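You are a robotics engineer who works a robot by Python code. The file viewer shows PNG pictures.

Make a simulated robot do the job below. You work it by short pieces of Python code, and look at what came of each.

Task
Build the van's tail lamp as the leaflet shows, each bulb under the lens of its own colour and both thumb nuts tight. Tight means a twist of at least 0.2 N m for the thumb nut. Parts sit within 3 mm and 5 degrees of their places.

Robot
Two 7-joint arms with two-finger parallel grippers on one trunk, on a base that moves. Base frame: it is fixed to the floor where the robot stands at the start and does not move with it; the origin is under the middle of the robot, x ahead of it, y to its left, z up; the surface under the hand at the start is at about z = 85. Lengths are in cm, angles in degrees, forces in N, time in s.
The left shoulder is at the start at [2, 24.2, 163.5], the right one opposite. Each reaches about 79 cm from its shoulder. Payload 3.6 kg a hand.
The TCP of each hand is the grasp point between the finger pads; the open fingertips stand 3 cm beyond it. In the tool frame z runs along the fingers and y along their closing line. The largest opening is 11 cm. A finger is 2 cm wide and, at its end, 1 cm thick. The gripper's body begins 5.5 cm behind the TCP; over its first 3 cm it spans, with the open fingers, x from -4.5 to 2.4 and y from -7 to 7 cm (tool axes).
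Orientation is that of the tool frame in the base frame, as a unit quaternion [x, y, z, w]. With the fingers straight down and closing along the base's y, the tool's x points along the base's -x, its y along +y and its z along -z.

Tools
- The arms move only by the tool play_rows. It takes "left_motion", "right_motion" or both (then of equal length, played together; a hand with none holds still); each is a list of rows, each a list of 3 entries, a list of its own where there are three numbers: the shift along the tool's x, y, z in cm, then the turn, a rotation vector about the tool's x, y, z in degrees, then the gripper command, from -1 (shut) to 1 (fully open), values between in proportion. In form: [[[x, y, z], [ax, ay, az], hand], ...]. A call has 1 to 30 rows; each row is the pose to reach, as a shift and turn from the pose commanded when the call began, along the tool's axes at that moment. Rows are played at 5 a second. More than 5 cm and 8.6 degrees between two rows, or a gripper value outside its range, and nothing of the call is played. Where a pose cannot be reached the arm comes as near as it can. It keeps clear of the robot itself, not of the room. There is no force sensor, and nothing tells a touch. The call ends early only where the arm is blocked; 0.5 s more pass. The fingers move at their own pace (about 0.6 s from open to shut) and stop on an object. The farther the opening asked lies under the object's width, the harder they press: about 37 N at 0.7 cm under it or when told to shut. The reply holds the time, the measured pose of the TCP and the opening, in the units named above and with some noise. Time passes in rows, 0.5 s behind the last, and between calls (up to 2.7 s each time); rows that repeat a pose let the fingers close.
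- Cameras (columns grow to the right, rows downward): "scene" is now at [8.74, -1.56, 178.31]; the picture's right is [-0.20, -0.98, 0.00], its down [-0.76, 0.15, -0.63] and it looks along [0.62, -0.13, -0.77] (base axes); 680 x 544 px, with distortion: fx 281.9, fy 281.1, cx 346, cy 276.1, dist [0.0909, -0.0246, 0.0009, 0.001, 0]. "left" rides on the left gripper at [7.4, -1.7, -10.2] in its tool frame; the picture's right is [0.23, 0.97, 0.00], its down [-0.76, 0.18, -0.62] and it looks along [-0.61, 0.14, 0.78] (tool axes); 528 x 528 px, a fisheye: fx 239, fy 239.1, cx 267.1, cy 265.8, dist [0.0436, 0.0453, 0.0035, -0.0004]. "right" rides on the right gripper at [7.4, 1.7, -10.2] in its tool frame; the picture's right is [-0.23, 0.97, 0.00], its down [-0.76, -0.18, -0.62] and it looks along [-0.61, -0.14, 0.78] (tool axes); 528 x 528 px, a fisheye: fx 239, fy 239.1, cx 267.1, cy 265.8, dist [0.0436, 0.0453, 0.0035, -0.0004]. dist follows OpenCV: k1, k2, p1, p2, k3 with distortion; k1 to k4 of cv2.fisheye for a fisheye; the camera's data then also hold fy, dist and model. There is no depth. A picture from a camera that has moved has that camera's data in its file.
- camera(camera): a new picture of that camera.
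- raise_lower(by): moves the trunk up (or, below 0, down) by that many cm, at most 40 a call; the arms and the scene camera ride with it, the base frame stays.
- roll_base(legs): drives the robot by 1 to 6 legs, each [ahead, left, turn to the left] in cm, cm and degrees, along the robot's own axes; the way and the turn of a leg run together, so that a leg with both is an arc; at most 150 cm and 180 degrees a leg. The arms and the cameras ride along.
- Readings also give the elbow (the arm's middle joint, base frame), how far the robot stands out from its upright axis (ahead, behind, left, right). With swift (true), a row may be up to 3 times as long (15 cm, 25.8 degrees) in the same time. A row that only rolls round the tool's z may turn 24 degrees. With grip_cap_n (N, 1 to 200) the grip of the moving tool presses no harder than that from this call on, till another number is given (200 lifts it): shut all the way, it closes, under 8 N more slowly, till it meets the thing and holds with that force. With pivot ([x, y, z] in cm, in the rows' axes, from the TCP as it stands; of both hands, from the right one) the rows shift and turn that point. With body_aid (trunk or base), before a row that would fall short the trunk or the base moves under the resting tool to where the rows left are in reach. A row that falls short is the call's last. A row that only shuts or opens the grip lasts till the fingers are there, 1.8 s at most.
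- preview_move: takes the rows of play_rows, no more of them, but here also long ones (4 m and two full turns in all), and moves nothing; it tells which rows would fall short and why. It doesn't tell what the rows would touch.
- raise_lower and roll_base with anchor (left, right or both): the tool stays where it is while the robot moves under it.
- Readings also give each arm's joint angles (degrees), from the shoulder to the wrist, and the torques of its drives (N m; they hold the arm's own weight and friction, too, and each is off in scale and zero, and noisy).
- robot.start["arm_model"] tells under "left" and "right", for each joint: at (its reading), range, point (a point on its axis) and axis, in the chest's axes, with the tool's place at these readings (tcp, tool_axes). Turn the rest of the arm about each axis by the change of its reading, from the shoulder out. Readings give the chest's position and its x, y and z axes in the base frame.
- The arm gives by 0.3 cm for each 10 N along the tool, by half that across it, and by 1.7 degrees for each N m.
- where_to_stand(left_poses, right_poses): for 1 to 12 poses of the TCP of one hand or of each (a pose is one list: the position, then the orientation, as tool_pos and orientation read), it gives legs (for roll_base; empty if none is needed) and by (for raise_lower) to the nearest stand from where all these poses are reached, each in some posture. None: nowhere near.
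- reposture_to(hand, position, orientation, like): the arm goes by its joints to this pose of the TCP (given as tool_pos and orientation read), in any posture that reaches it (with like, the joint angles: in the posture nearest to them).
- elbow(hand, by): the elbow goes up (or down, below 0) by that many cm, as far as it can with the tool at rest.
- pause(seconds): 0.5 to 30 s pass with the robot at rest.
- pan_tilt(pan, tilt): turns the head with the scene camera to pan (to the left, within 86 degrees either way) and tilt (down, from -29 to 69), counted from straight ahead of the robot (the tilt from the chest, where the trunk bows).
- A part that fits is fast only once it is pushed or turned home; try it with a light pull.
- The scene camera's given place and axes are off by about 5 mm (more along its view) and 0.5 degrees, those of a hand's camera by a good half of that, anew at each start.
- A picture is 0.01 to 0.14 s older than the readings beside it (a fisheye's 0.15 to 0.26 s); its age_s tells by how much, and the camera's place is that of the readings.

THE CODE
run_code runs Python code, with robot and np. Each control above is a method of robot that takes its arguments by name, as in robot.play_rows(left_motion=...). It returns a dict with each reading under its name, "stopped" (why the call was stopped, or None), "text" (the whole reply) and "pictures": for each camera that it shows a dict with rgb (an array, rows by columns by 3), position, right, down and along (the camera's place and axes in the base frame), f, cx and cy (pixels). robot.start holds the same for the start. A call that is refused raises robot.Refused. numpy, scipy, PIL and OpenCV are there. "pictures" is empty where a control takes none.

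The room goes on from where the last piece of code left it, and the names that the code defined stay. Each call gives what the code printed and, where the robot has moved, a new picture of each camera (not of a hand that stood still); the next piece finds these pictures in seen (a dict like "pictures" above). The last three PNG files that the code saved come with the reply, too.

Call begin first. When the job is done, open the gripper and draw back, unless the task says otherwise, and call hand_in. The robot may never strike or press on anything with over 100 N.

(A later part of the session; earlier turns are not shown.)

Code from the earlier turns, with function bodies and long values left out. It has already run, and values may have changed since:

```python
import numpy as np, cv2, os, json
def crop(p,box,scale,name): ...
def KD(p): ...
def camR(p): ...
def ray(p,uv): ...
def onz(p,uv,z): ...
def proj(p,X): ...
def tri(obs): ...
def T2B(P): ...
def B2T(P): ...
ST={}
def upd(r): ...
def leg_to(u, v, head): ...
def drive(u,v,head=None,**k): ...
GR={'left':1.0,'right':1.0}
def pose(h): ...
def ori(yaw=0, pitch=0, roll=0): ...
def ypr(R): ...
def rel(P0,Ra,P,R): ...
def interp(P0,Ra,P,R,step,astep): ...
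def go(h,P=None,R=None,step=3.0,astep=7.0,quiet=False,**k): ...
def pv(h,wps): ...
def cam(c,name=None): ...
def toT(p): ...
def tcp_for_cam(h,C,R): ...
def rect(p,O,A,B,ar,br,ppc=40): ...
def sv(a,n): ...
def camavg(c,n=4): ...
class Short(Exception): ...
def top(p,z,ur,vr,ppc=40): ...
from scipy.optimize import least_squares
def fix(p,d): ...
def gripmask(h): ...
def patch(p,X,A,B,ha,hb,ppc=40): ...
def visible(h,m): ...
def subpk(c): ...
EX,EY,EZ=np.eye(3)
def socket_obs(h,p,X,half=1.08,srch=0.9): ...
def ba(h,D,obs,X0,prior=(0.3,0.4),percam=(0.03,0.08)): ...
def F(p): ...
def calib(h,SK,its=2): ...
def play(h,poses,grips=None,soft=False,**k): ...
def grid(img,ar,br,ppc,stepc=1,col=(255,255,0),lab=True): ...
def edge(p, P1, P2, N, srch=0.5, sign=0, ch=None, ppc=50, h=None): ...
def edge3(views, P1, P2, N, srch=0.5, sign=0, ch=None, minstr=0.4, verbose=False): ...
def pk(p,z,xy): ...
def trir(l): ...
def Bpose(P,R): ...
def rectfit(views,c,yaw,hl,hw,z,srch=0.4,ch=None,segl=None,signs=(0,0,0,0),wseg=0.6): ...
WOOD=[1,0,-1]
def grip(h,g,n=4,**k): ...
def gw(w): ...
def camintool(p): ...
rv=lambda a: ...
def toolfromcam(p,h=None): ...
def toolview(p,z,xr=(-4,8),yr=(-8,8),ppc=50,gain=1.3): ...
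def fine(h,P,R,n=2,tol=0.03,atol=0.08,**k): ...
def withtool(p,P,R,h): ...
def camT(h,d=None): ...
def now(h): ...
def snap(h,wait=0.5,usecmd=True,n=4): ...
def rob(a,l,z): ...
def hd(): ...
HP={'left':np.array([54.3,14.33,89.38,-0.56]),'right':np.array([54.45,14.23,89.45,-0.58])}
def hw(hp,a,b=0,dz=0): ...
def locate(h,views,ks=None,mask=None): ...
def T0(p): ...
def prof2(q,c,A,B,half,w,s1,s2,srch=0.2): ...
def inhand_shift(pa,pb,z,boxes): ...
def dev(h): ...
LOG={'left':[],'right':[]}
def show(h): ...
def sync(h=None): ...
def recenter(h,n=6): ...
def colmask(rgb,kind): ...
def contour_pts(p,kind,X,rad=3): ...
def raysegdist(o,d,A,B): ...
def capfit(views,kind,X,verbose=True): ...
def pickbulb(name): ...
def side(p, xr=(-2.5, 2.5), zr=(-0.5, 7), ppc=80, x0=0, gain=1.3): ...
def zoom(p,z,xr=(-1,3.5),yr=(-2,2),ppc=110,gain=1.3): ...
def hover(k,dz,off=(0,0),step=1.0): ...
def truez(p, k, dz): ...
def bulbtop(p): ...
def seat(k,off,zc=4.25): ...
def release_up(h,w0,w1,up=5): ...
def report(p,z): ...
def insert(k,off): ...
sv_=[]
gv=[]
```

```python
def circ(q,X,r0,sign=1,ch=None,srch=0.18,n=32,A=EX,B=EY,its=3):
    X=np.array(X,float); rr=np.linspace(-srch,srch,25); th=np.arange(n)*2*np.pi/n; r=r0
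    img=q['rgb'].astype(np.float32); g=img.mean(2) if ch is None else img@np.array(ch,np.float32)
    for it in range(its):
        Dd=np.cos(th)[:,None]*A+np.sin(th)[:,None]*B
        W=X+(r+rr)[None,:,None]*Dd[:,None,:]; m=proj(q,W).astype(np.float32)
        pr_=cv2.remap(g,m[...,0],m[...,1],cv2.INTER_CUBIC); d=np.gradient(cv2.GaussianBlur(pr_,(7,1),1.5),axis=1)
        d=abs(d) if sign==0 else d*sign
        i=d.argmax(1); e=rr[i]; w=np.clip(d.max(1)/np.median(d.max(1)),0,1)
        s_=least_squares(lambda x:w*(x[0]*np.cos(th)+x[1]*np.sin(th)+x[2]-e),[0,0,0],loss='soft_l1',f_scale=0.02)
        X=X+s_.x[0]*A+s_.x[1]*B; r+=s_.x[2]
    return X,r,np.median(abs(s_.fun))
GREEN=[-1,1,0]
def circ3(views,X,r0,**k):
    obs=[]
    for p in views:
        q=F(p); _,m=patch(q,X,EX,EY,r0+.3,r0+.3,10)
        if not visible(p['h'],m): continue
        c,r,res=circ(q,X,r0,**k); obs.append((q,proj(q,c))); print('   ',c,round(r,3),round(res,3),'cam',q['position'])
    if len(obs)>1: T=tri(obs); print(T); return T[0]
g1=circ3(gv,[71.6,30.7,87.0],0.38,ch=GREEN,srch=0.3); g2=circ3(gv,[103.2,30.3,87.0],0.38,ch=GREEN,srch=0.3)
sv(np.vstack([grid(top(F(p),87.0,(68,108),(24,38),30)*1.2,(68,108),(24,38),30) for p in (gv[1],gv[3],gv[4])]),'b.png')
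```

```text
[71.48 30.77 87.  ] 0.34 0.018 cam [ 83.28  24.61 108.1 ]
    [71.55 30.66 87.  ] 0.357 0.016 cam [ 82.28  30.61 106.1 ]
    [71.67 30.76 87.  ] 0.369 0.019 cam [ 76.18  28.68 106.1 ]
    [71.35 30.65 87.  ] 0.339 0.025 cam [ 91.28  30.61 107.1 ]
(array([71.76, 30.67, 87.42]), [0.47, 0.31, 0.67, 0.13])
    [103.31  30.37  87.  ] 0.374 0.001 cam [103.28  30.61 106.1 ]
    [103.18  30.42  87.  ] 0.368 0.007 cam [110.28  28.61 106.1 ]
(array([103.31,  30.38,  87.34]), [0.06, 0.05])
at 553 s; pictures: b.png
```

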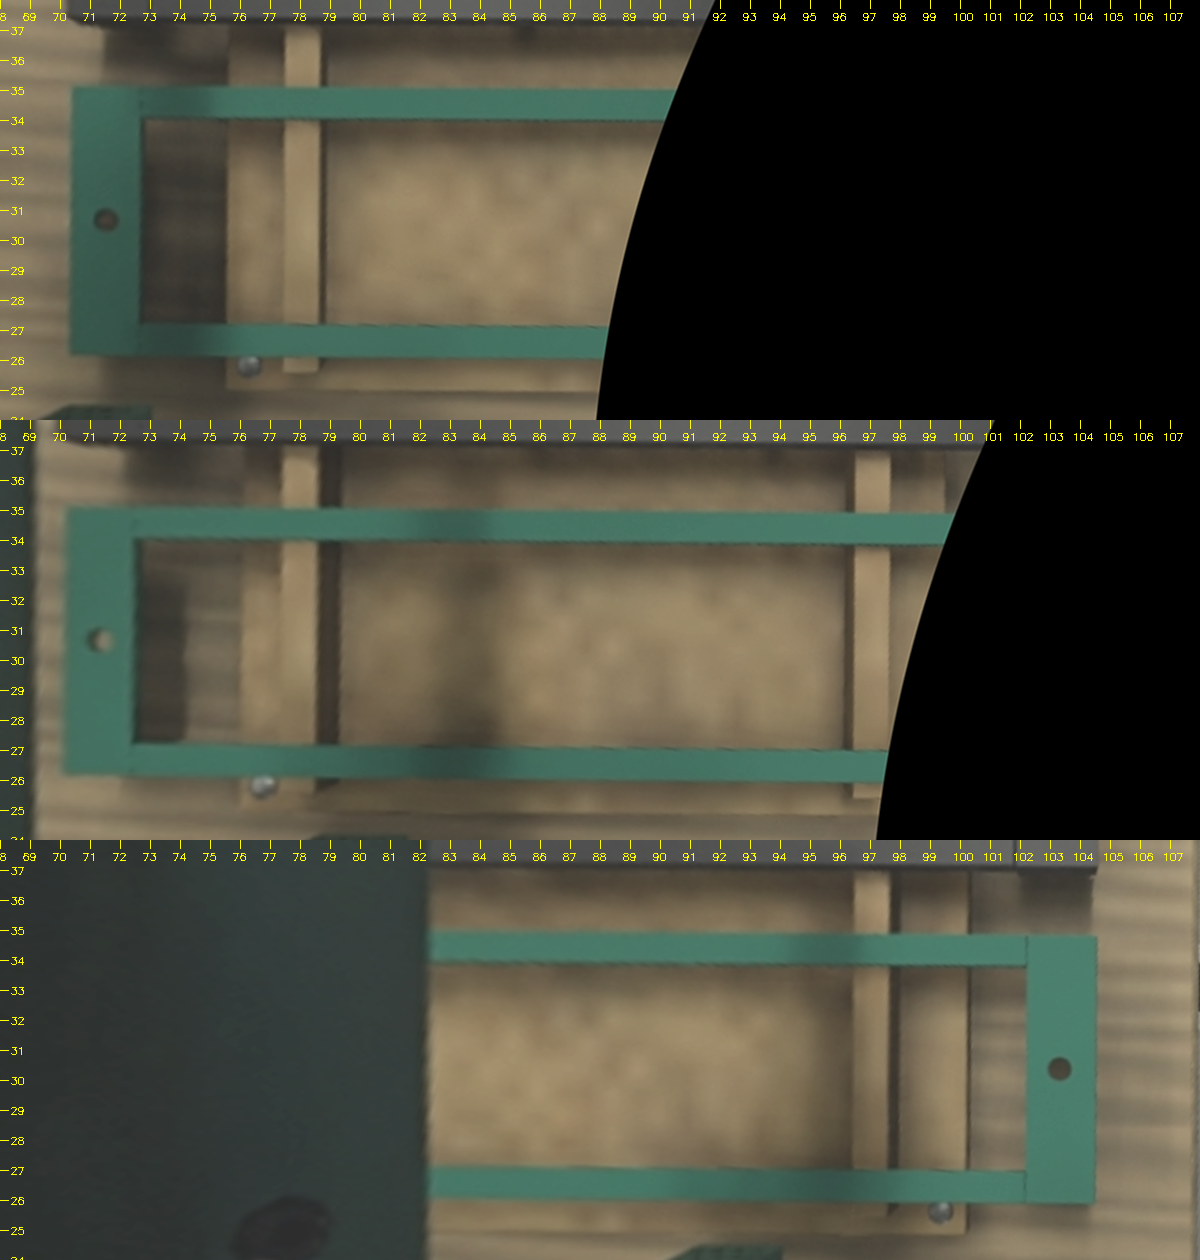

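```python
GC=np.array([87.535,30.525,87.38]); GY=-0.53; RG=ori(90+GY,0)
GR['right']=gw(9.9)
go('right',[GC[0],GC[1],95],RG); go('right',[GC[0],GC[1],91.5],RG,step=1.2,quiet=True); go('right',[GC[0],GC[1],89.85],RG,step=0.6)
pg0=snap('right',n=8)
def rails(p,z,hw_=4.38,xs=((2,4),(8.5,10.5)),ch=GREEN,sg=-1):
    q=F(T0(p)); o=[]
    for a,b in xs:
        e1=edge(q,[a,hw_,z],[b,hw_,z],EY,0.3,sg,ch)[0]; e2=edge(q,[a,-hw_,z],[b,-hw_,z],-EY,0.3,sg,ch)[0]
        o.append((round((e1-e2)/2,3),round(2*hw_+e1+e2,3)))
    return [(float(a),float(b)) for a,b in o]
print(rails(pg0,2.47))
grip('right',-1,7,grip_cap_n=20); dev('right'); pg1=snap('right',0,n=8); print(rails(pg1,2.47))
go('right',[GC[0],GC[1],91.5],RG,step=0.4); pg2=snap('right',n=8); print(rails(pg2,2.47))
sv(np.hstack([toolview(p,2.47,(-7,14),(-6.5,6.5),35) for p in (pg0,pg1,pg2)]),'a.png')
```

```text
right P [87.56 30.57 95.05] ypr [89.32  0.15 -0.08] w 9.88 q [24.7, 81.6, -55.2, 90.0, 99.6, -67.9, -17.7] elb [105.  14. 130.]
right P [87.52 30.56 89.85] ypr [89.36  0.15 -0.15] w 9.88 q [26.1, 74.9, -60.4, 81.6, 96.1, -62.5, -21.7] elb [104.  14. 127.]
[(0.045, 8.827), (0.038, 8.834)]
grip right -1 w 8.69
  dev [ 0.01 -0.01  0.03] [-0.17  0.12 -0.11] tq [7.91, 11.42, 7.0, 1.05, 0.14, 0.04, -0.03]
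[(-0.024, 8.854), (-0.031, 8.857)]
right P [87.64 30.51 91.48] ypr [89.4   0.08 -0.14] w 8.69 q [26.5, 77.1, -59.9, 84.5, 97.1, -64.0, -20.3] elb [104.  14. 127.]
[(-0.03, 8.863), (-0.033, 8.859)]
at 561 s; pictures: scene, right, a.png
```

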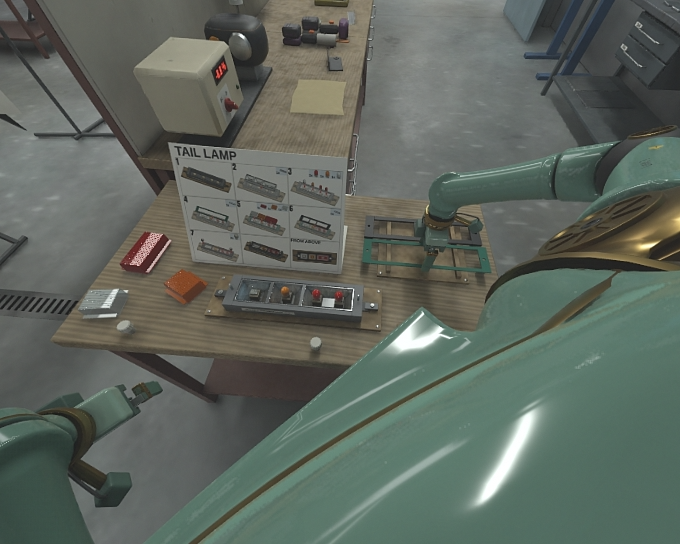

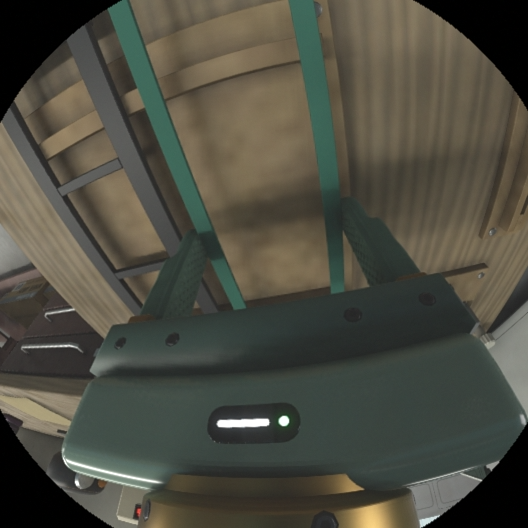

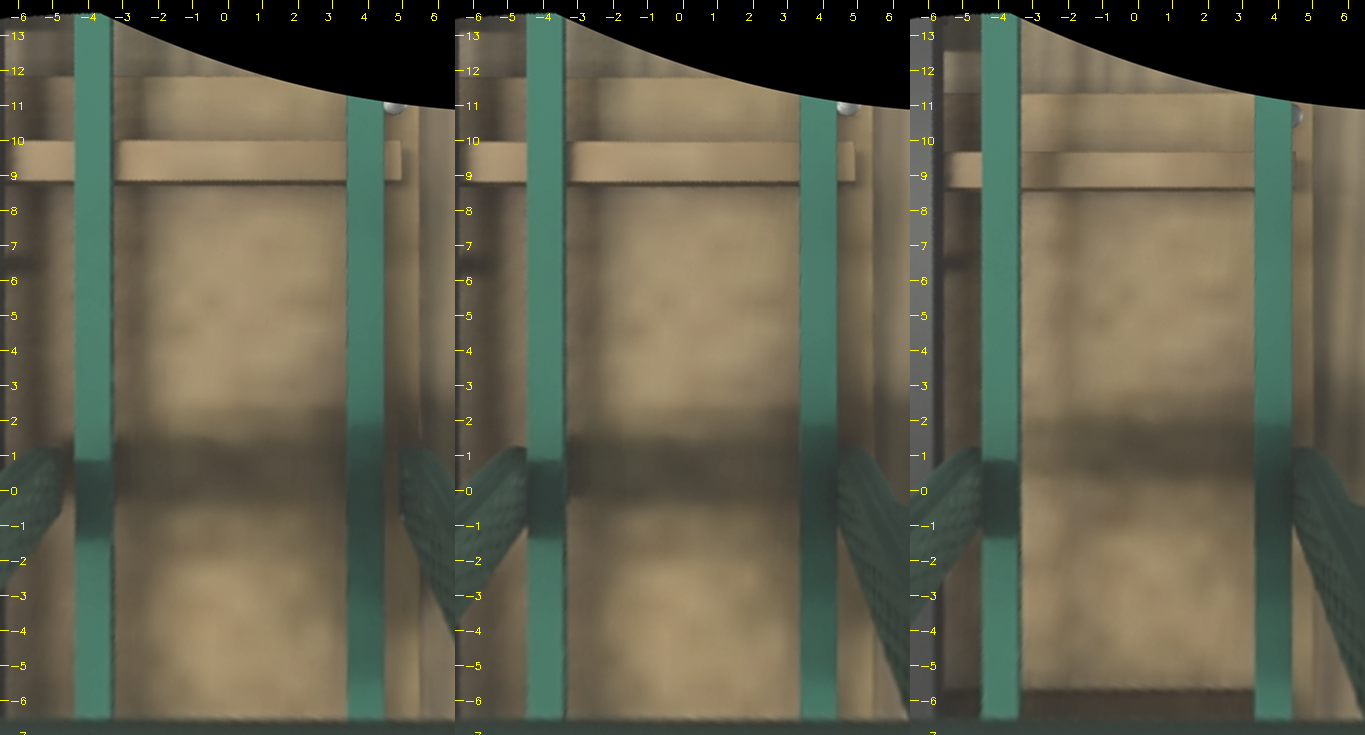

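```python
HP['right']=np.array([54.415,14.33,89.27,-0.69]); hp=HP['right']; RH=ori(90+hp[3],0)
go('right',[87.5,30.5,97.5],RG,step=1.5,quiet=True); go('right',[84,14.3,97.5],RH,step=2,quiet=True); go('right',hw(hp,0,-0.03,8),RH,step=2)
pv('left',[([34,-4,102],ori(20,25)),([35,5,96.5],ori(0,25))])
go('left',[34,-4,102],ori(20,25)); go('left',[35,5,96.5],ori(0,25)); recenter('left')
go('right',hw(hp,0,-0.03,2.38+0.5+2.6),RH,step=0.6)
pr=snap('right',n=8); pl=snap('left',0,n=8)
print(rails(pr,2.47))
sv(grid(rect(F(pl),[0,14.5,0],EX,EZ,(34,45),(87,96),90)*1.4,(34,45),(87,96),90),'a.png')
sv(toolview(pr,5.48,(-9,15),(-7,7),40),'b.png')
```

```text
right P [54.44 14.28 97.27] ypr [89.34  0.06  0.24] w 8.69 q [49.1, 35.2, -64.8, 94.4, 90.9, -109.2, 42.2] elb [ 83.  15. 118.]
every row is in reach
left P [ 33.97  -4.04 102.05] ypr [19.97 24.99 -0.31] w 10.98 q [17.7, -1.2, -22.5, 107.7, 46.4, -120.3, 41.1] elb [ 46. -36. 106.]
left P [34.87  4.91 96.38] ypr [ 0.02 24.61 -0.  ] w 10.98 q [31.2, -1.8, -31.1, 78.1, 47.9, -95.7, 15.9] elb [ 42. -31. 110.]
recenter left 8 [-0.11 -0.08 -0.09] [-0.24  0.03  0.04]
right P [54.47 14.27 94.75] ypr [89.35  0.04  0.3 ] w 8.69 q [46.7, 34.0, -64.9, 91.2, 86.7, -105.4, 38.7] elb [ 83.  14. 117.]
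[(-0.02, 8.846), (-0.026, 8.855)]
at 577 s; pictures: scene, right, left, a.png, b.png
```

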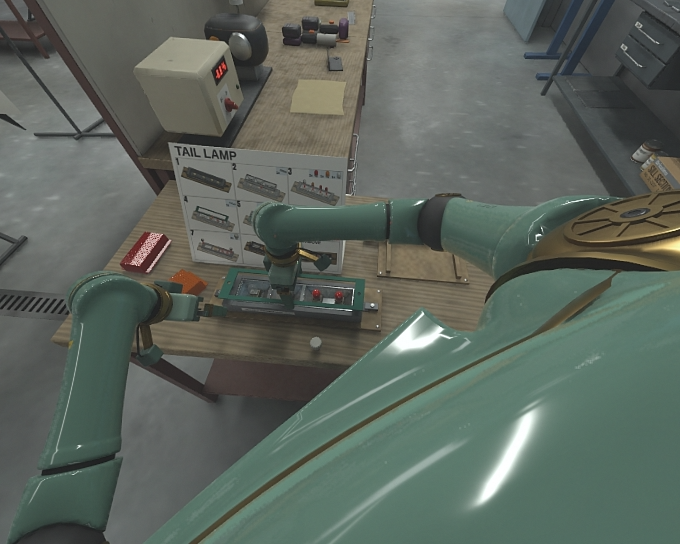

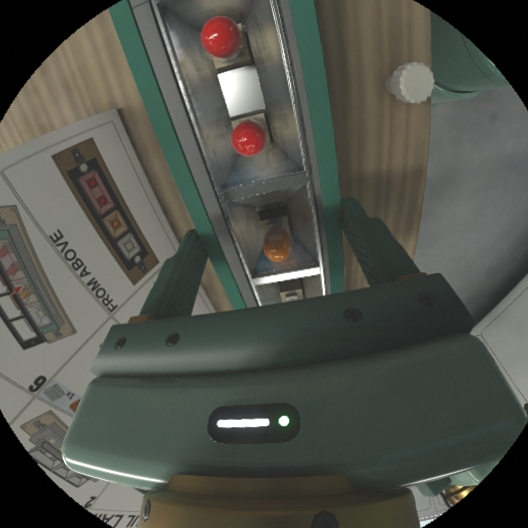

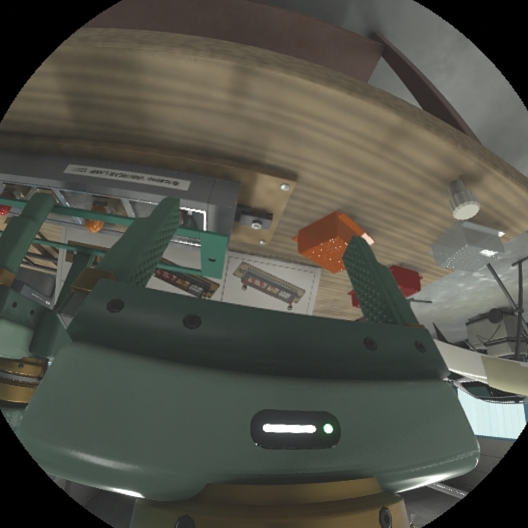

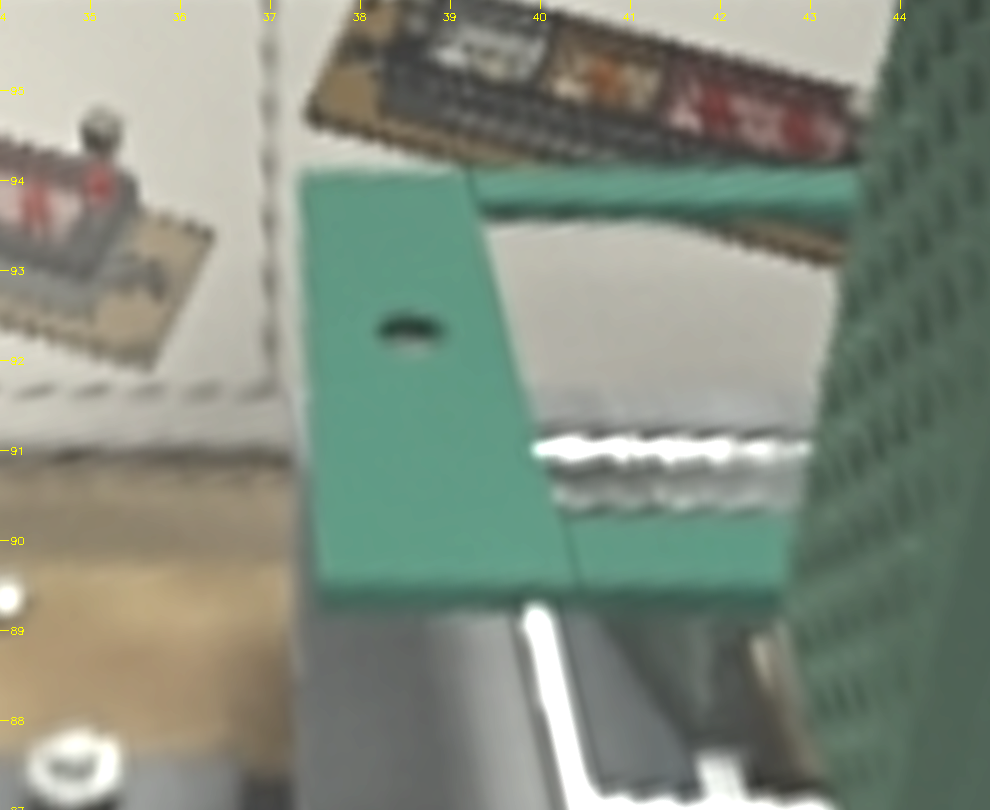

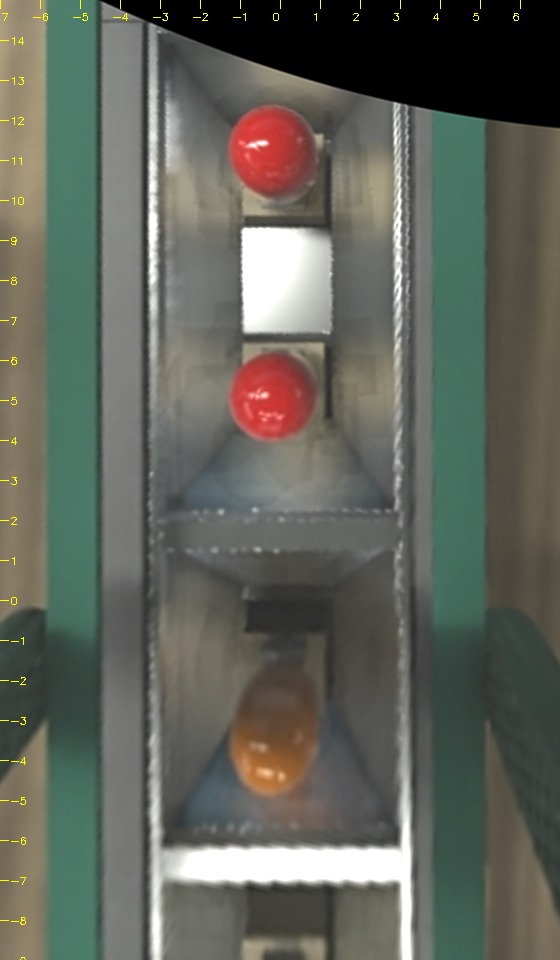

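```python
def cav(p,z,xs=((-7.5,-4),(-1,3),(3,7),(7,11.5))):
    q=F(T0(p)); o=[]
    for a,b in xs:
        e1=edge(q,[a,3.37,z],[b,3.37,z],EY,0.15,1)[0]; e2=edge(q,[a,-3.37,z],[b,-3.37,z],-EY,0.15,1)[0]
        o.append((float(round((e1-e2)/2,3)),float(round(2*3.37+e1+e2,3)),float(round(-3.37-e2,3))))
    return o
print(cav(pr,5.48)); print(rails(pr,2.47,xs=((-6,-3),(2,4),(8.5,10.5))))
q=F(pl); print(q['position'])
zl=89.2
for v1,v2 in((10.3,12),(11,13)):
    print('housing left edge',37.4+edge(q,[37.4,v1,zl],[37.4,v2,zl],EX,0.4,-1,WOOD)[0],'cavity edge',39.7+edge(q,[39.7,v1+1,zl],[39.7,v2+.5,zl],EX,0.3,-1)[0])
for v1,v2 in((10.5,12),(13.5,15.5),(17,18.5)):
    print('gasket left',37.5+edge(q,[37.5,v1,92.35],[37.5,v2,92.35],EX,0.4,1,GREEN)[0],'inner',39.8+edge(q,[39.8,v1+.8,92.35],[39.8,v2-.8,92.35],EX,0.4,-1,GREEN)[0])
print(circ(q,[38.55,14.5,92.35],0.37,ch=GREEN,srch=0.3))
sv(np.hstack([grid(top(q,z,(35,43),(8,20),70)*1.4,(35,43),(8,20),70) for z in (zl,92.35)]),'a.png')
```

```text
[(-0.005, 6.891, -3.451), (-0.036, 6.829, -3.45), (-0.041, 6.828, -3.455), (-0.046, 6.823, -3.457)]
[(-0.023, 8.826), (-0.02, 8.846), (-0.026, 8.855)]
[ 36.66  -5.92 102.48]
housing left edge 37.26030153827742 cavity edge 39.61082098007203
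housing left edge 37.222441618740554 cavity edge 39.96376744806767
gasket left 37.32736176133156 inner 39.58812376737594
gasket left 37.38612972438335 inner 39.65697475045919
gasket left 37.4274860727787 inner 39.694460676312445
(array([38.53, 14.39, 92.35]), np.float64(0.3457608175854921), np.float64(0.036006872596943955))
at 577 s; pictures: a.png
```

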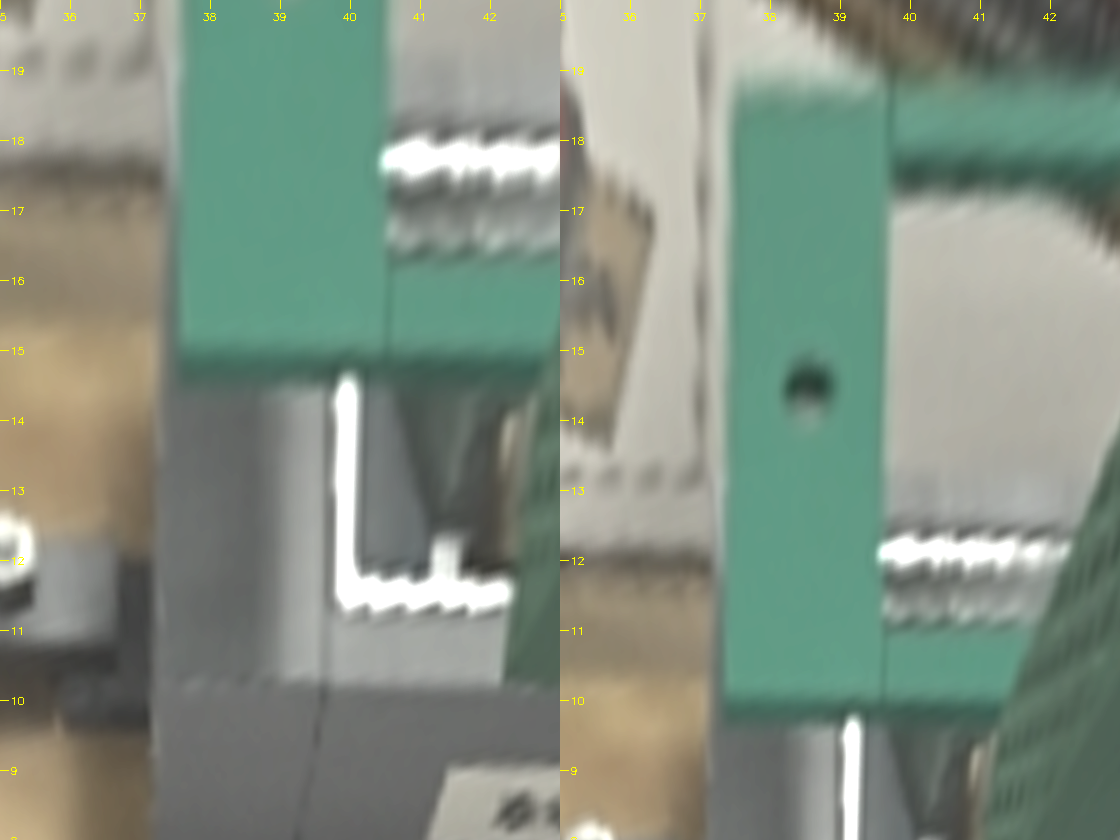

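```python
go('right',hw(hp,0,-0.01,4.4),RH,step=0.15); dev('right')
pr2=snap('right',n=8); pl2=snap('left',0,n=8)
print(rails(pr2,2.47,xs=((-6,-3),(2,4),(8.5,10.5))))
sv(grid(rect(F(pl2),[0,14.5,0],EX,EZ,(34,45),(87,96),90)*1.4,(34,45),(87,96),90),'a.png')
crop(camavg('scene',6),(200,255,390,335),6,'b.png')
```

```text
right P [54.51 14.29 93.75] ypr [89.35  0.03  0.23] w 8.69 q [45.9, 33.4, -65.0, 89.6, 85.1, -103.7, 37.1] elb [ 83.  14. 117.]
  dev [ 0.1  -0.03  0.08] [0.23 0.03 0.04] tq [14.46, 2.12, 7.34, 4.23, 0.2, 0.02, 0.03]
[(-0.02, 8.835), (-0.023, 8.85), (-0.029, 8.855)]
at 579 s; pictures: scene, right, a.png, b.png
```

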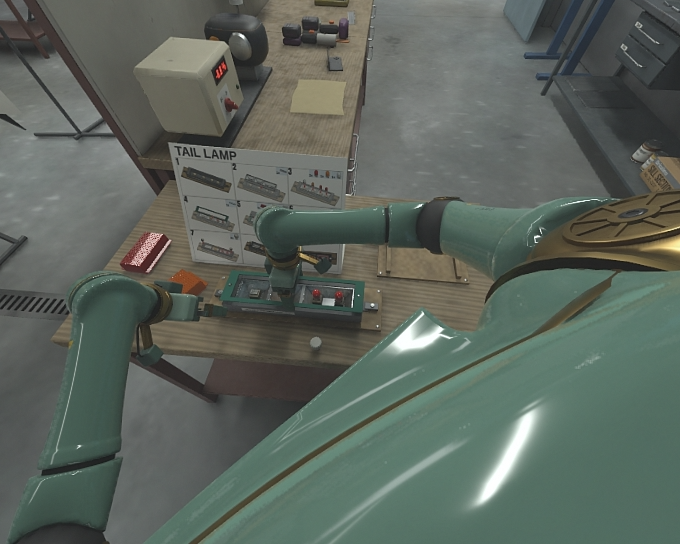

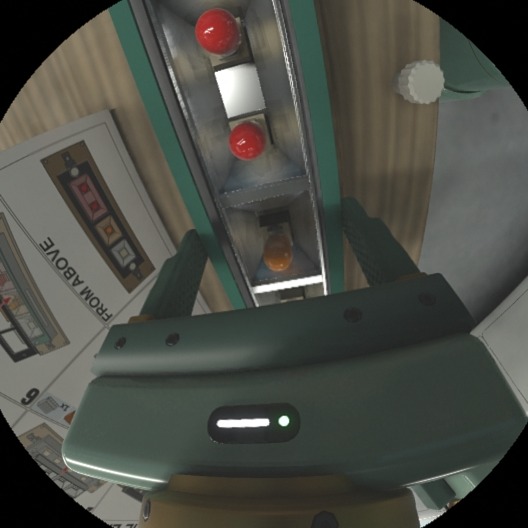

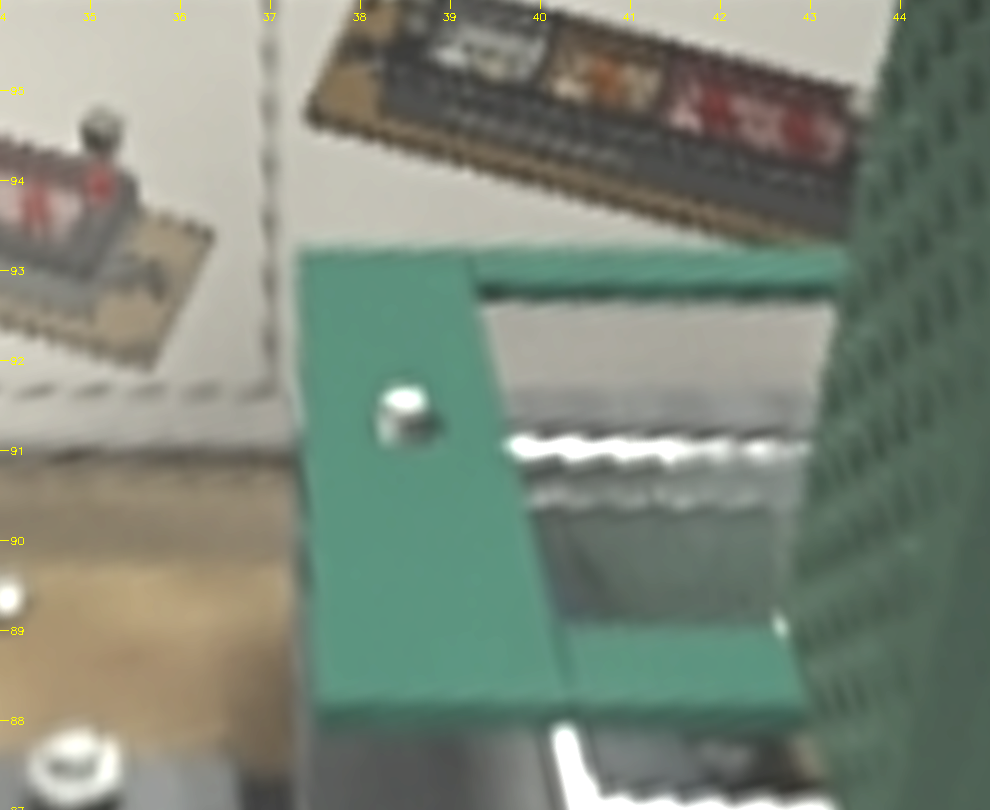

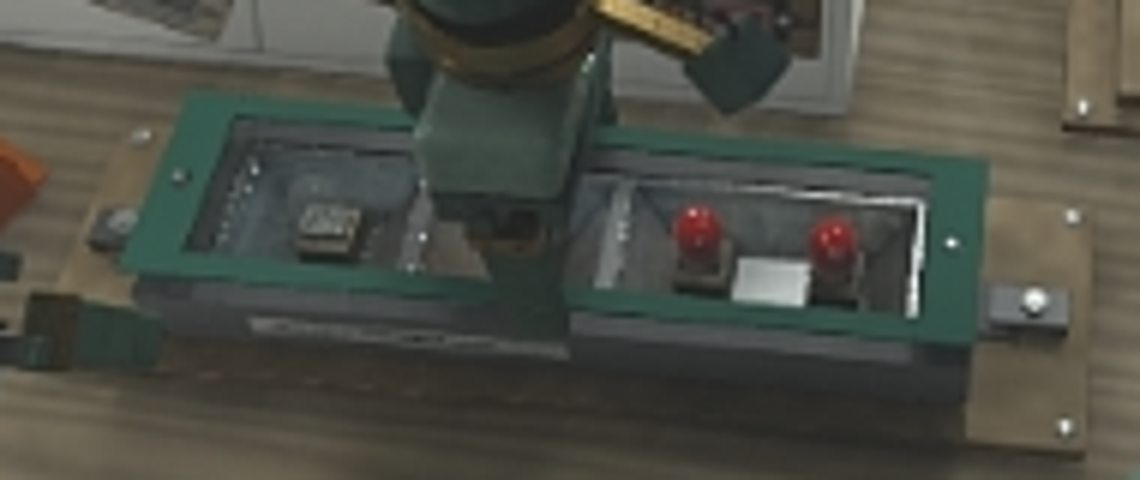

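```python
go('right',hw(hp,-0.03,-0.01,3.1),RH,step=0.25); dev('right')
pr3=snap('right',n=8); print(rails(pr3,2.47,xs=((-6,-3),(2,4),(8.5,10.5))))
release_up('right',8.4,10.2,6); grip('right',1,2)
pl3=snap('left',0,n=8)
sv(grid(rect(F(pl3),[0,14.5,0],EX,EZ,(34,45),(84,93),90)*1.4,(34,45),(84,93),90),'a.png')
go('left',[30,-6,104],ori(20,25))
cv=[]
for P,R in (([63,16,97],ori(90,0)),([60,19,98],ori(0,0)),([46,19,98],ori(0,0))):
    go('right',P,R,quiet=True); cv.append(snap('right'))
sv(np.vstack([grid(top(F(p),89.5,(35,74),(8,21),33)*1.3,(35,74),(8,21),33) for p in cv]),'b.png')
```

```text
right P [54.31 14.32 92.53] ypr [89.31  0.02  0.23] w 8.69 q [45.0, 32.4, -65.1, 87.4, 83.2, -101.7, 35.3] elb [ 83.  13. 116.]
  dev [-0.08 -0.    0.16] [ 0.23  0.02 -0.  ] tq [12.83, 0.73, 6.22, 3.53, 0.5, 0.22, -0.03]
[(-0.017, 8.84), (-0.021, 8.854), (-0.025, 8.852)]
right P [54.48 14.35 98.48] ypr [89.19 -0.13 -0.12] w 10.19 q [50.4, 35.9, -65.1, 95.6, 93.1, -110.6, 43.6] elb [ 83.  15. 118.]
grip right 1 w 10.98
left P [ 30.01  -6.08 104.01] ypr [20.25 25.36  0.26] w 10.98 q [20.4, 2.8, -17.4, 109.3, 55.3, -125.1, 41.1] elb [ 43. -36. 107.]
at 594 s; pictures: scene, right, left, a.png, b.png
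```

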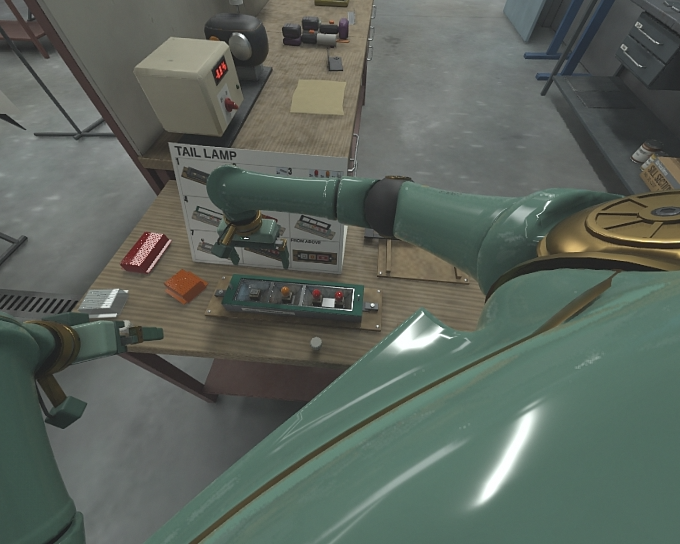

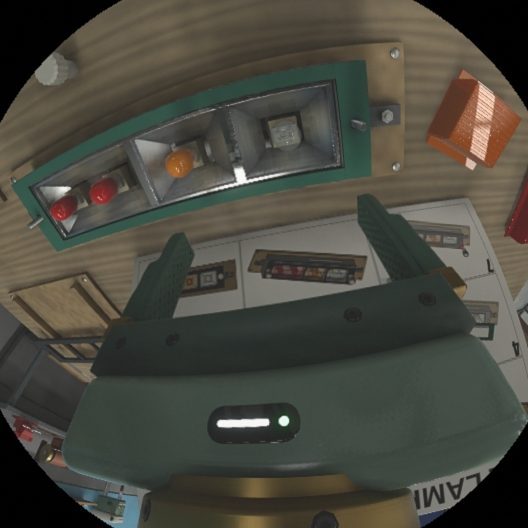

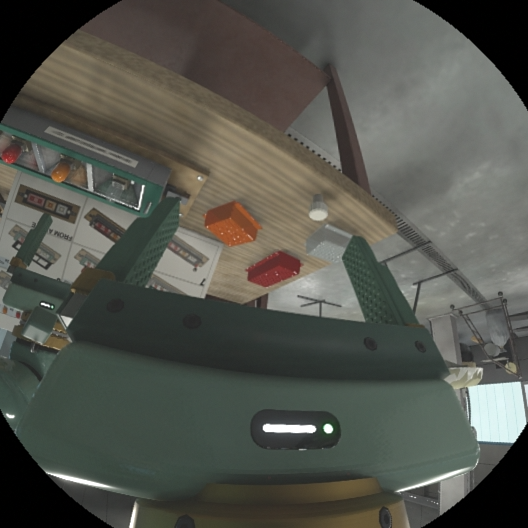

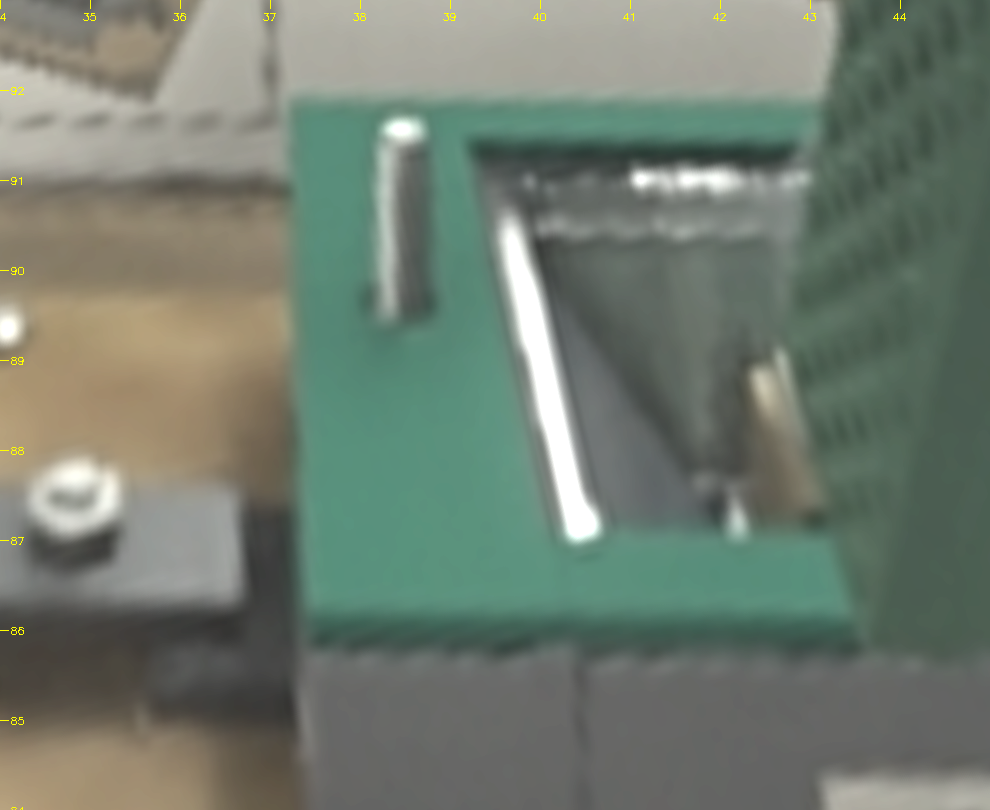

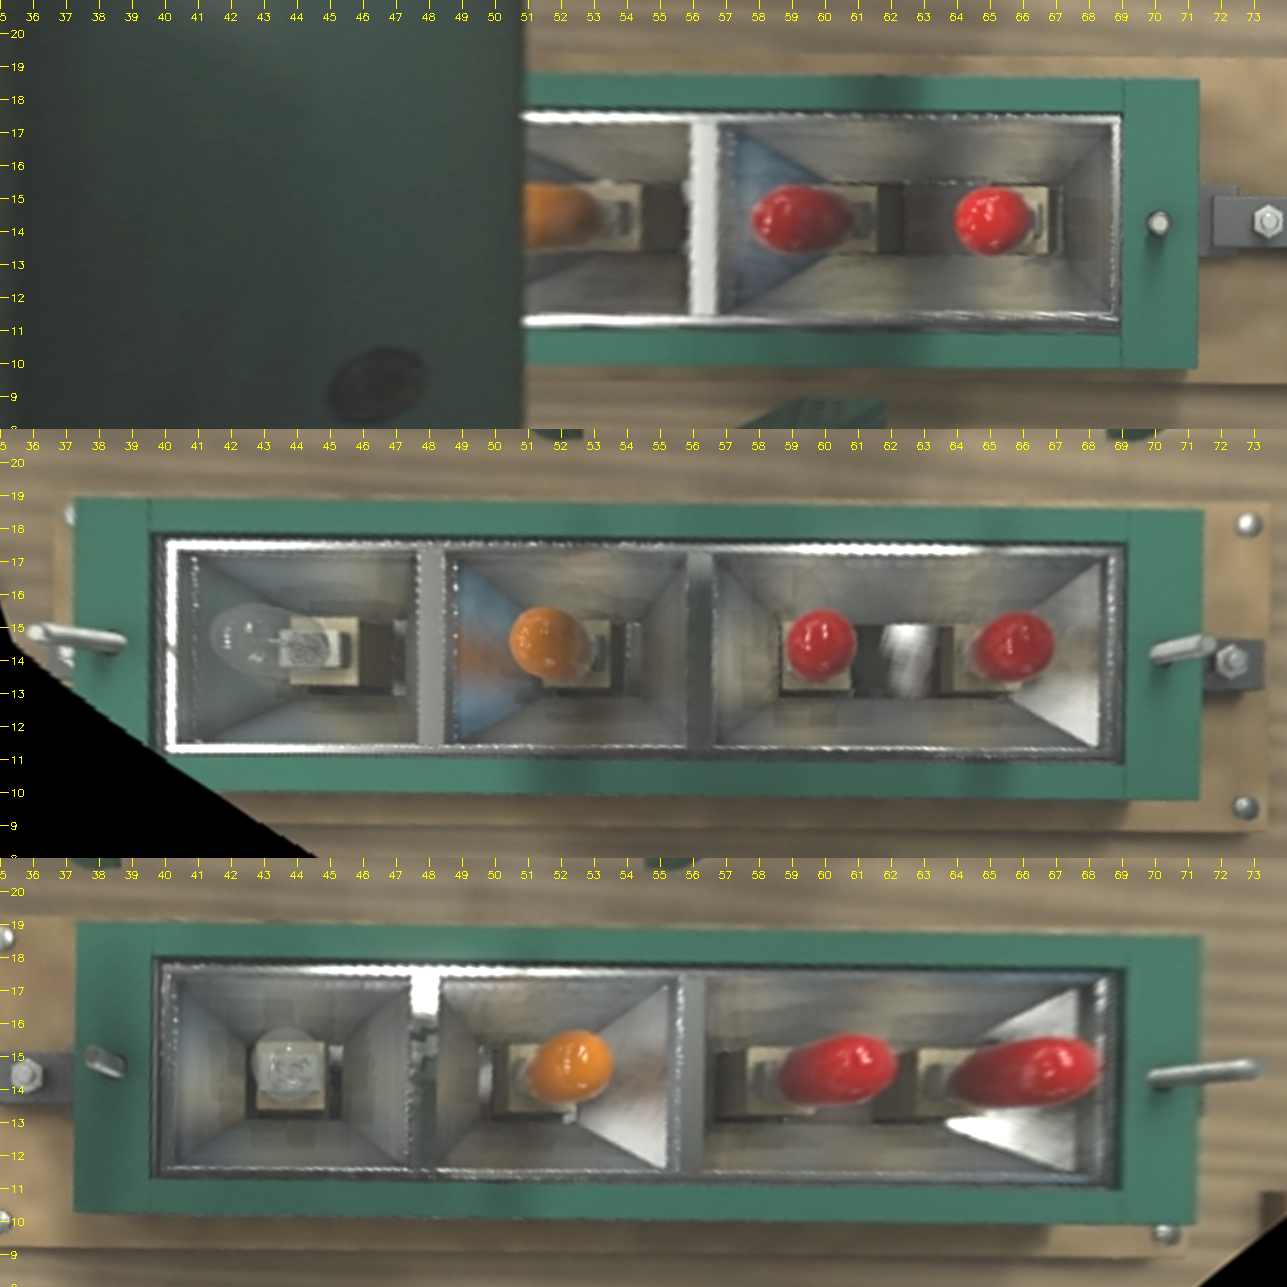

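```python
go('right',[66,16,100],ori(60,0),quiet=True); go('right',[78,28,99],ori(90,0),quiet=True)
zv=[]
for P,R in (([75,42,97],ori(90,0)),([82,42.5,97],ori(90,0)),([89,42.5,97],ori(90,0)),([96,42.5,96],ori(90,0)),([102,41,96],ori(90,0)),([88,43,98],ori(10,10)),([88,33,93],ori(0,50))):
    try: go('right',P,R); zv.append(snap('right',n=6))
    except Short: break
b1=circ3(zv,[71.9,41.5,87.9],0.36,srch=0.3); b2=circ3(zv,[103.3,41.1,87.9],0.36,srch=0.3)
sv(np.vstack([grid(top(F(p),88.0,(68,108),(35,48),33)*1.5,(68,108),(35,48),33) for p in (zv[1],zv[3],zv[5])]),'b.png')
sv(grid(rect(F(zv[-1]),[0,37,0],EX,EZ,(68,108),(84,93),33)*1.5,(68,108),(84,93),33),'a.png')
```

```text
right P [75.21 42.05 96.99] ypr [90.03  0.   -0.26] w 10.98 q [52.4, 49.3, -49.8, 46.9, 95.2, -94.6, -25.6] elb [ 89.  18. 123.]
right P [82.1  42.49 97.09] ypr [90.07 -0.14 -0.01] w 10.98 q [46.1, 57.5, -47.0, 50.8, 98.3, -92.2, -31.1] elb [ 94.  17. 123.]
right P [89.23 42.5  97.  ] ypr [89.97 -0.06 -0.04] w 10.98 q [39.4, 64.3, -44.1, 51.0, 102.4, -88.6, -39.2] elb [ 99.  16. 125.]
right P [96.01 42.51 96.2 ] ypr [90.   -0.06 -0.05] w 10.98 q [33.9, 67.4, -41.3, 44.6, 105.9, -84.7, -51.0] elb [100.  16. 125.]
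right P [101.92  40.99  96.06] ypr [90.05  0.08  0.05] w 10.98 q [23.5, 73.0, -38.6, 45.0, 112.7, -79.6, -58.9] elb [103.  14. 126.]
right P [88.   43.05 98.09] ypr [9.91 9.91 0.14] w 10.98 q [35.7, 71.5, -48.4, 64.9, 97.2, -73.7, 46.0] elb [101.  15. 127.]
right P [88.   32.93 93.02] ypr [-0.46 50.03 -0.27] w 10.98 q [4.5, 78.2, -54.3, 103.3, 10.3, -65.3, 140.7] elb [106.  12. 127.]
    [71.74 41.71 87.9 ] 0.379 0.004 cam [ 82.28  40.61 107.1 ]
    [71.82 41.77 87.9 ] 0.373 0.013 cam [ 89.28  41.11 107.1 ]
    [71.85 41.62 87.9 ] 0.374 0.002 cam [ 88.18  33.97 106.68]
    [72.12 41.1  87.9 ] 0.368 0.027 cam [86.61 20.58 93.91]
(array([71.65, 41.74, 87.7 ]), [0.29, 0.34, 0.42, 0.19])
    [103.37  41.34  87.9 ] 0.405 0.003 cam [103.28  41.11 106.1 ]
    [103.27  41.24  87.9 ] 0.16 0.032 cam [109.28  39.61 106.1 ]
    [103.2  41.3  87.9] 0.357 0.018 cam [ 88.18  33.97 106.68]
    [103.07  41.13  87.9 ] 0.354 0.035 cam [86.61 20.58 93.91]
(array([103.28,  41.31,  87.83]), [1.35, 1.0, 0.29, 0.45])
at 613 s; pictures: scene, right, b.png, a.png
```

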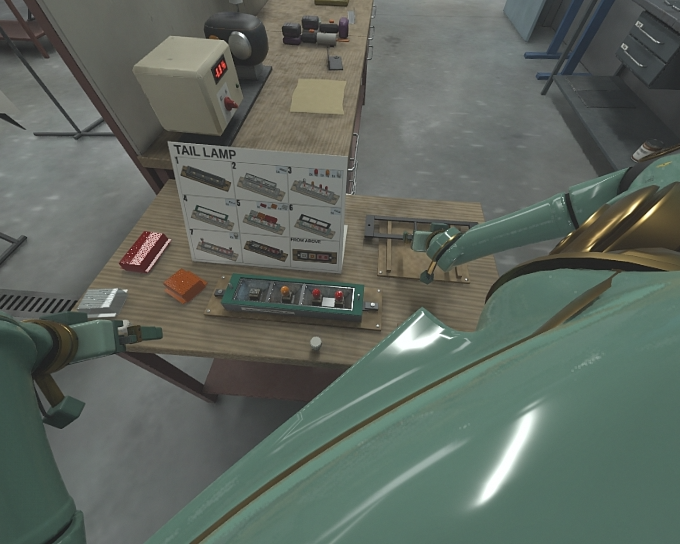

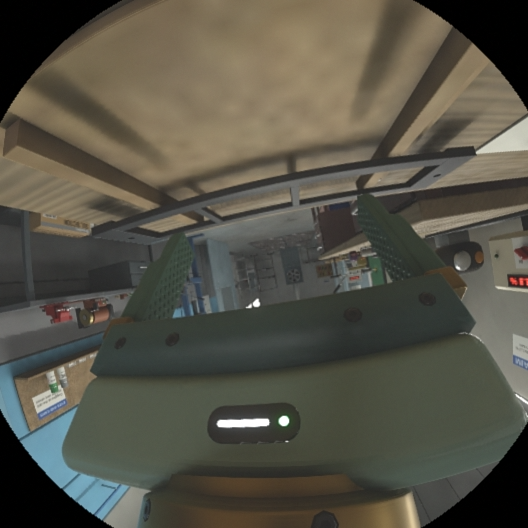

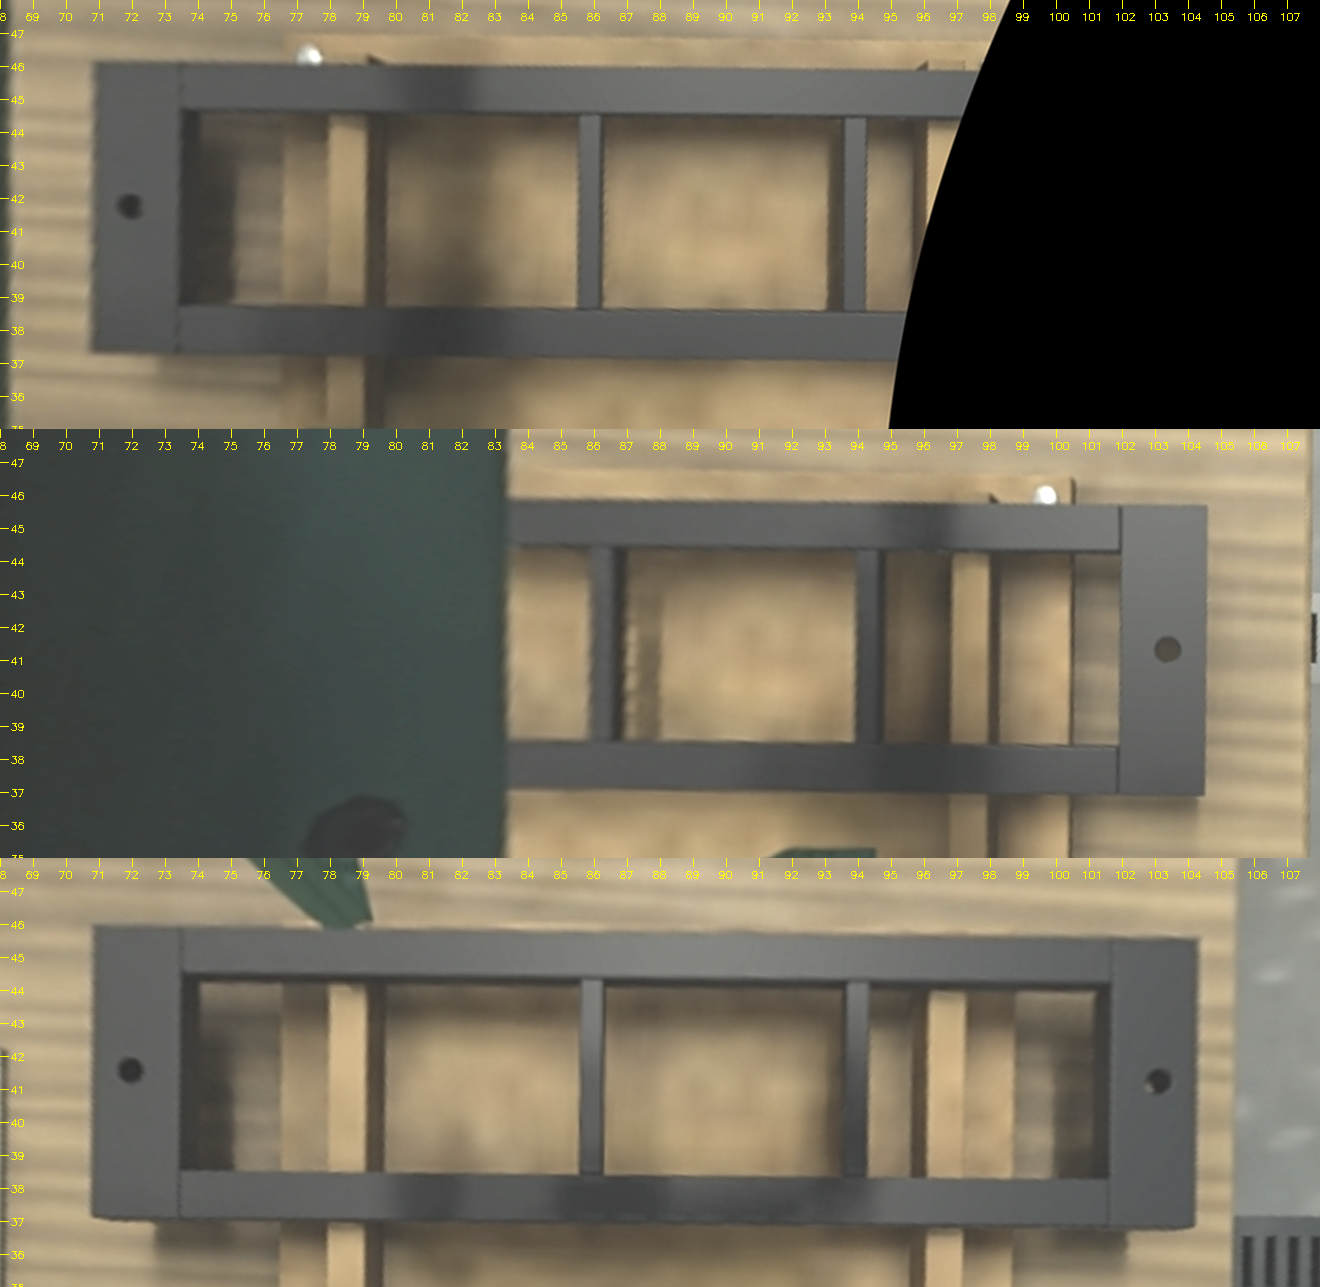

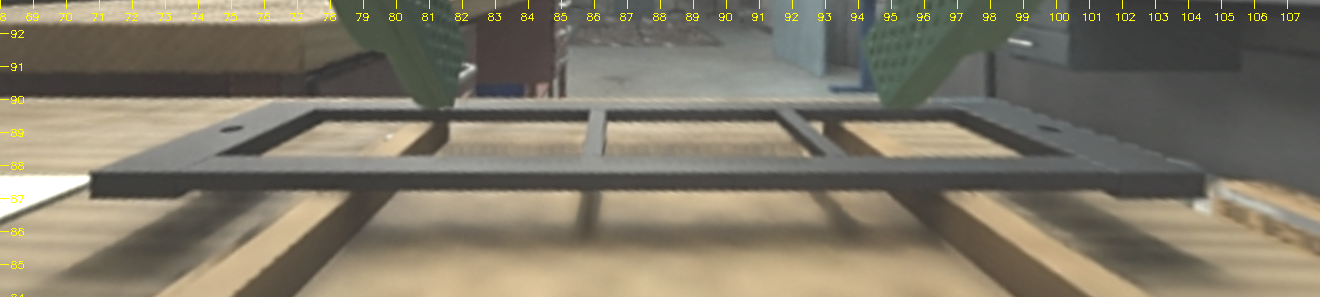

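```python
ZB=87.74; bc=np.array([87.5,41.535,ZB,-0.74])
def bedge(a,sg,views,b=(-2,2)):
    out=[]
    for p in views:
        q=F(p); e=edge(q,hw(bc,a,b[0]),hw(bc,a,b[1]),hw(bc,1)-hw(bc,0),0.35,sg,WOOD,h='right')
        out.append('   -   ' if e is None else '%6.2f(%+3.0f)'%(a+e[0],q['position'][0]-hw(bc,a)[0]))
    print(a,' '.join(out))
for a,sg in((-16.9,-1),(-14.2,1),(-1.95,-1),(-1.25,1),(6.2,-1),(6.9,1),(14.3,-1),(16.9,1)): bedge(a,sg,zv[:6])
for a in(-9,3,10):
    for p in zv[:5]:
        q=F(p); V=hw(bc,0,1)-hw(bc,0); es=[edge(q,hw(bc,a-1.5,b),hw(bc,a+1.5,b),V,0.3,sg,WOOD,h='right') for b,sg in((-4.42,-1),(-2.97,1),(2.97,-1),(4.42,1))]
        if all(e is not None for e in es): print(a,np.array([b+e[0] for b,e in zip((-4.42,-2.97,2.97,4.42),es)]))
go('right',[86,24,100],ori(30,20),quiet=True); go('right',[72,8,104],ori(45,15))
```

```text
-16.9 -17.02(+12) -16.97(+19)    -       -       -    -16.97(+18)
-14.2 -13.95( +9) -14.28(+16)    -       -       -    -14.18(+15)
-1.95  -2.12( -3)  -2.05( +4)  -2.09(+11)  -1.90(+18)    -     -1.98( +3)
-1.25  -1.40( -4)  -1.28( +3)  -1.14(+10)  -0.96(+17)    -     -1.23( +2)
6.2    -      6.06( -4)   6.09( +3)   6.28(+10)   6.29(+16)   6.08( -6)
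6.9    -      6.81( -5)   6.84( +2)   7.18( +9)   7.20(+15)   6.89( -6)
14.3    -       -     14.05( -6)  14.40( +1)  14.51( +7)  14.38(-14)
16.9    -       -       -     17.06( -1)  17.18( +5)  16.99(-16)
-9 [-4.53 -3.01  2.89  4.47]
-9 [-4.45 -2.94  2.93  4.52]
-9 [-4.55 -3.02  2.86  4.48]
3 [-4.43 -2.91  2.99  4.52]
3 [-4.51 -2.98  2.9   4.46]
3 [-4.52 -3.    2.89  4.41]
10 [-4.49 -2.96  2.93  4.48]
10 [-4.51 -2.98  2.88  4.44]
10 [-4.53 -3.01  2.89  4.49]
NOTE ['right hand out of reach, approached as far as the arm can: row 7 (row 7: joint 4 at its end (1 is at the shoulder); short by 1.0 cm and 1.0 degrees)']
STOPPED None
right P [ 74.23  10.97 103.37] ypr [42.7  15.67  0.07] w 10.98 q [7.3, 76.7, -37.3, 144.0, 68.8, -91.3, 93.0] elb [105.  13. 127.]
Traceback (most recent call last):
  File "code77", line 14, in <module>
    go('right',[86,24,100],ori(30,20),quiet=True); go('right',[72,8,104],ori(45,15))
                                                   ~~^^^^^^^^^^^^^^^^^^^^^^^^^^^^^^^
  File "code8", line 36, in go
    r=play(h,interp(P0,Ra,P,R,step,astep),**k)
  File "code18", line 15, in play
    if not soft: raise Short()
                 ^^^^^^^^^^^^^
Short
at 617 s; pictures: scene, right
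```

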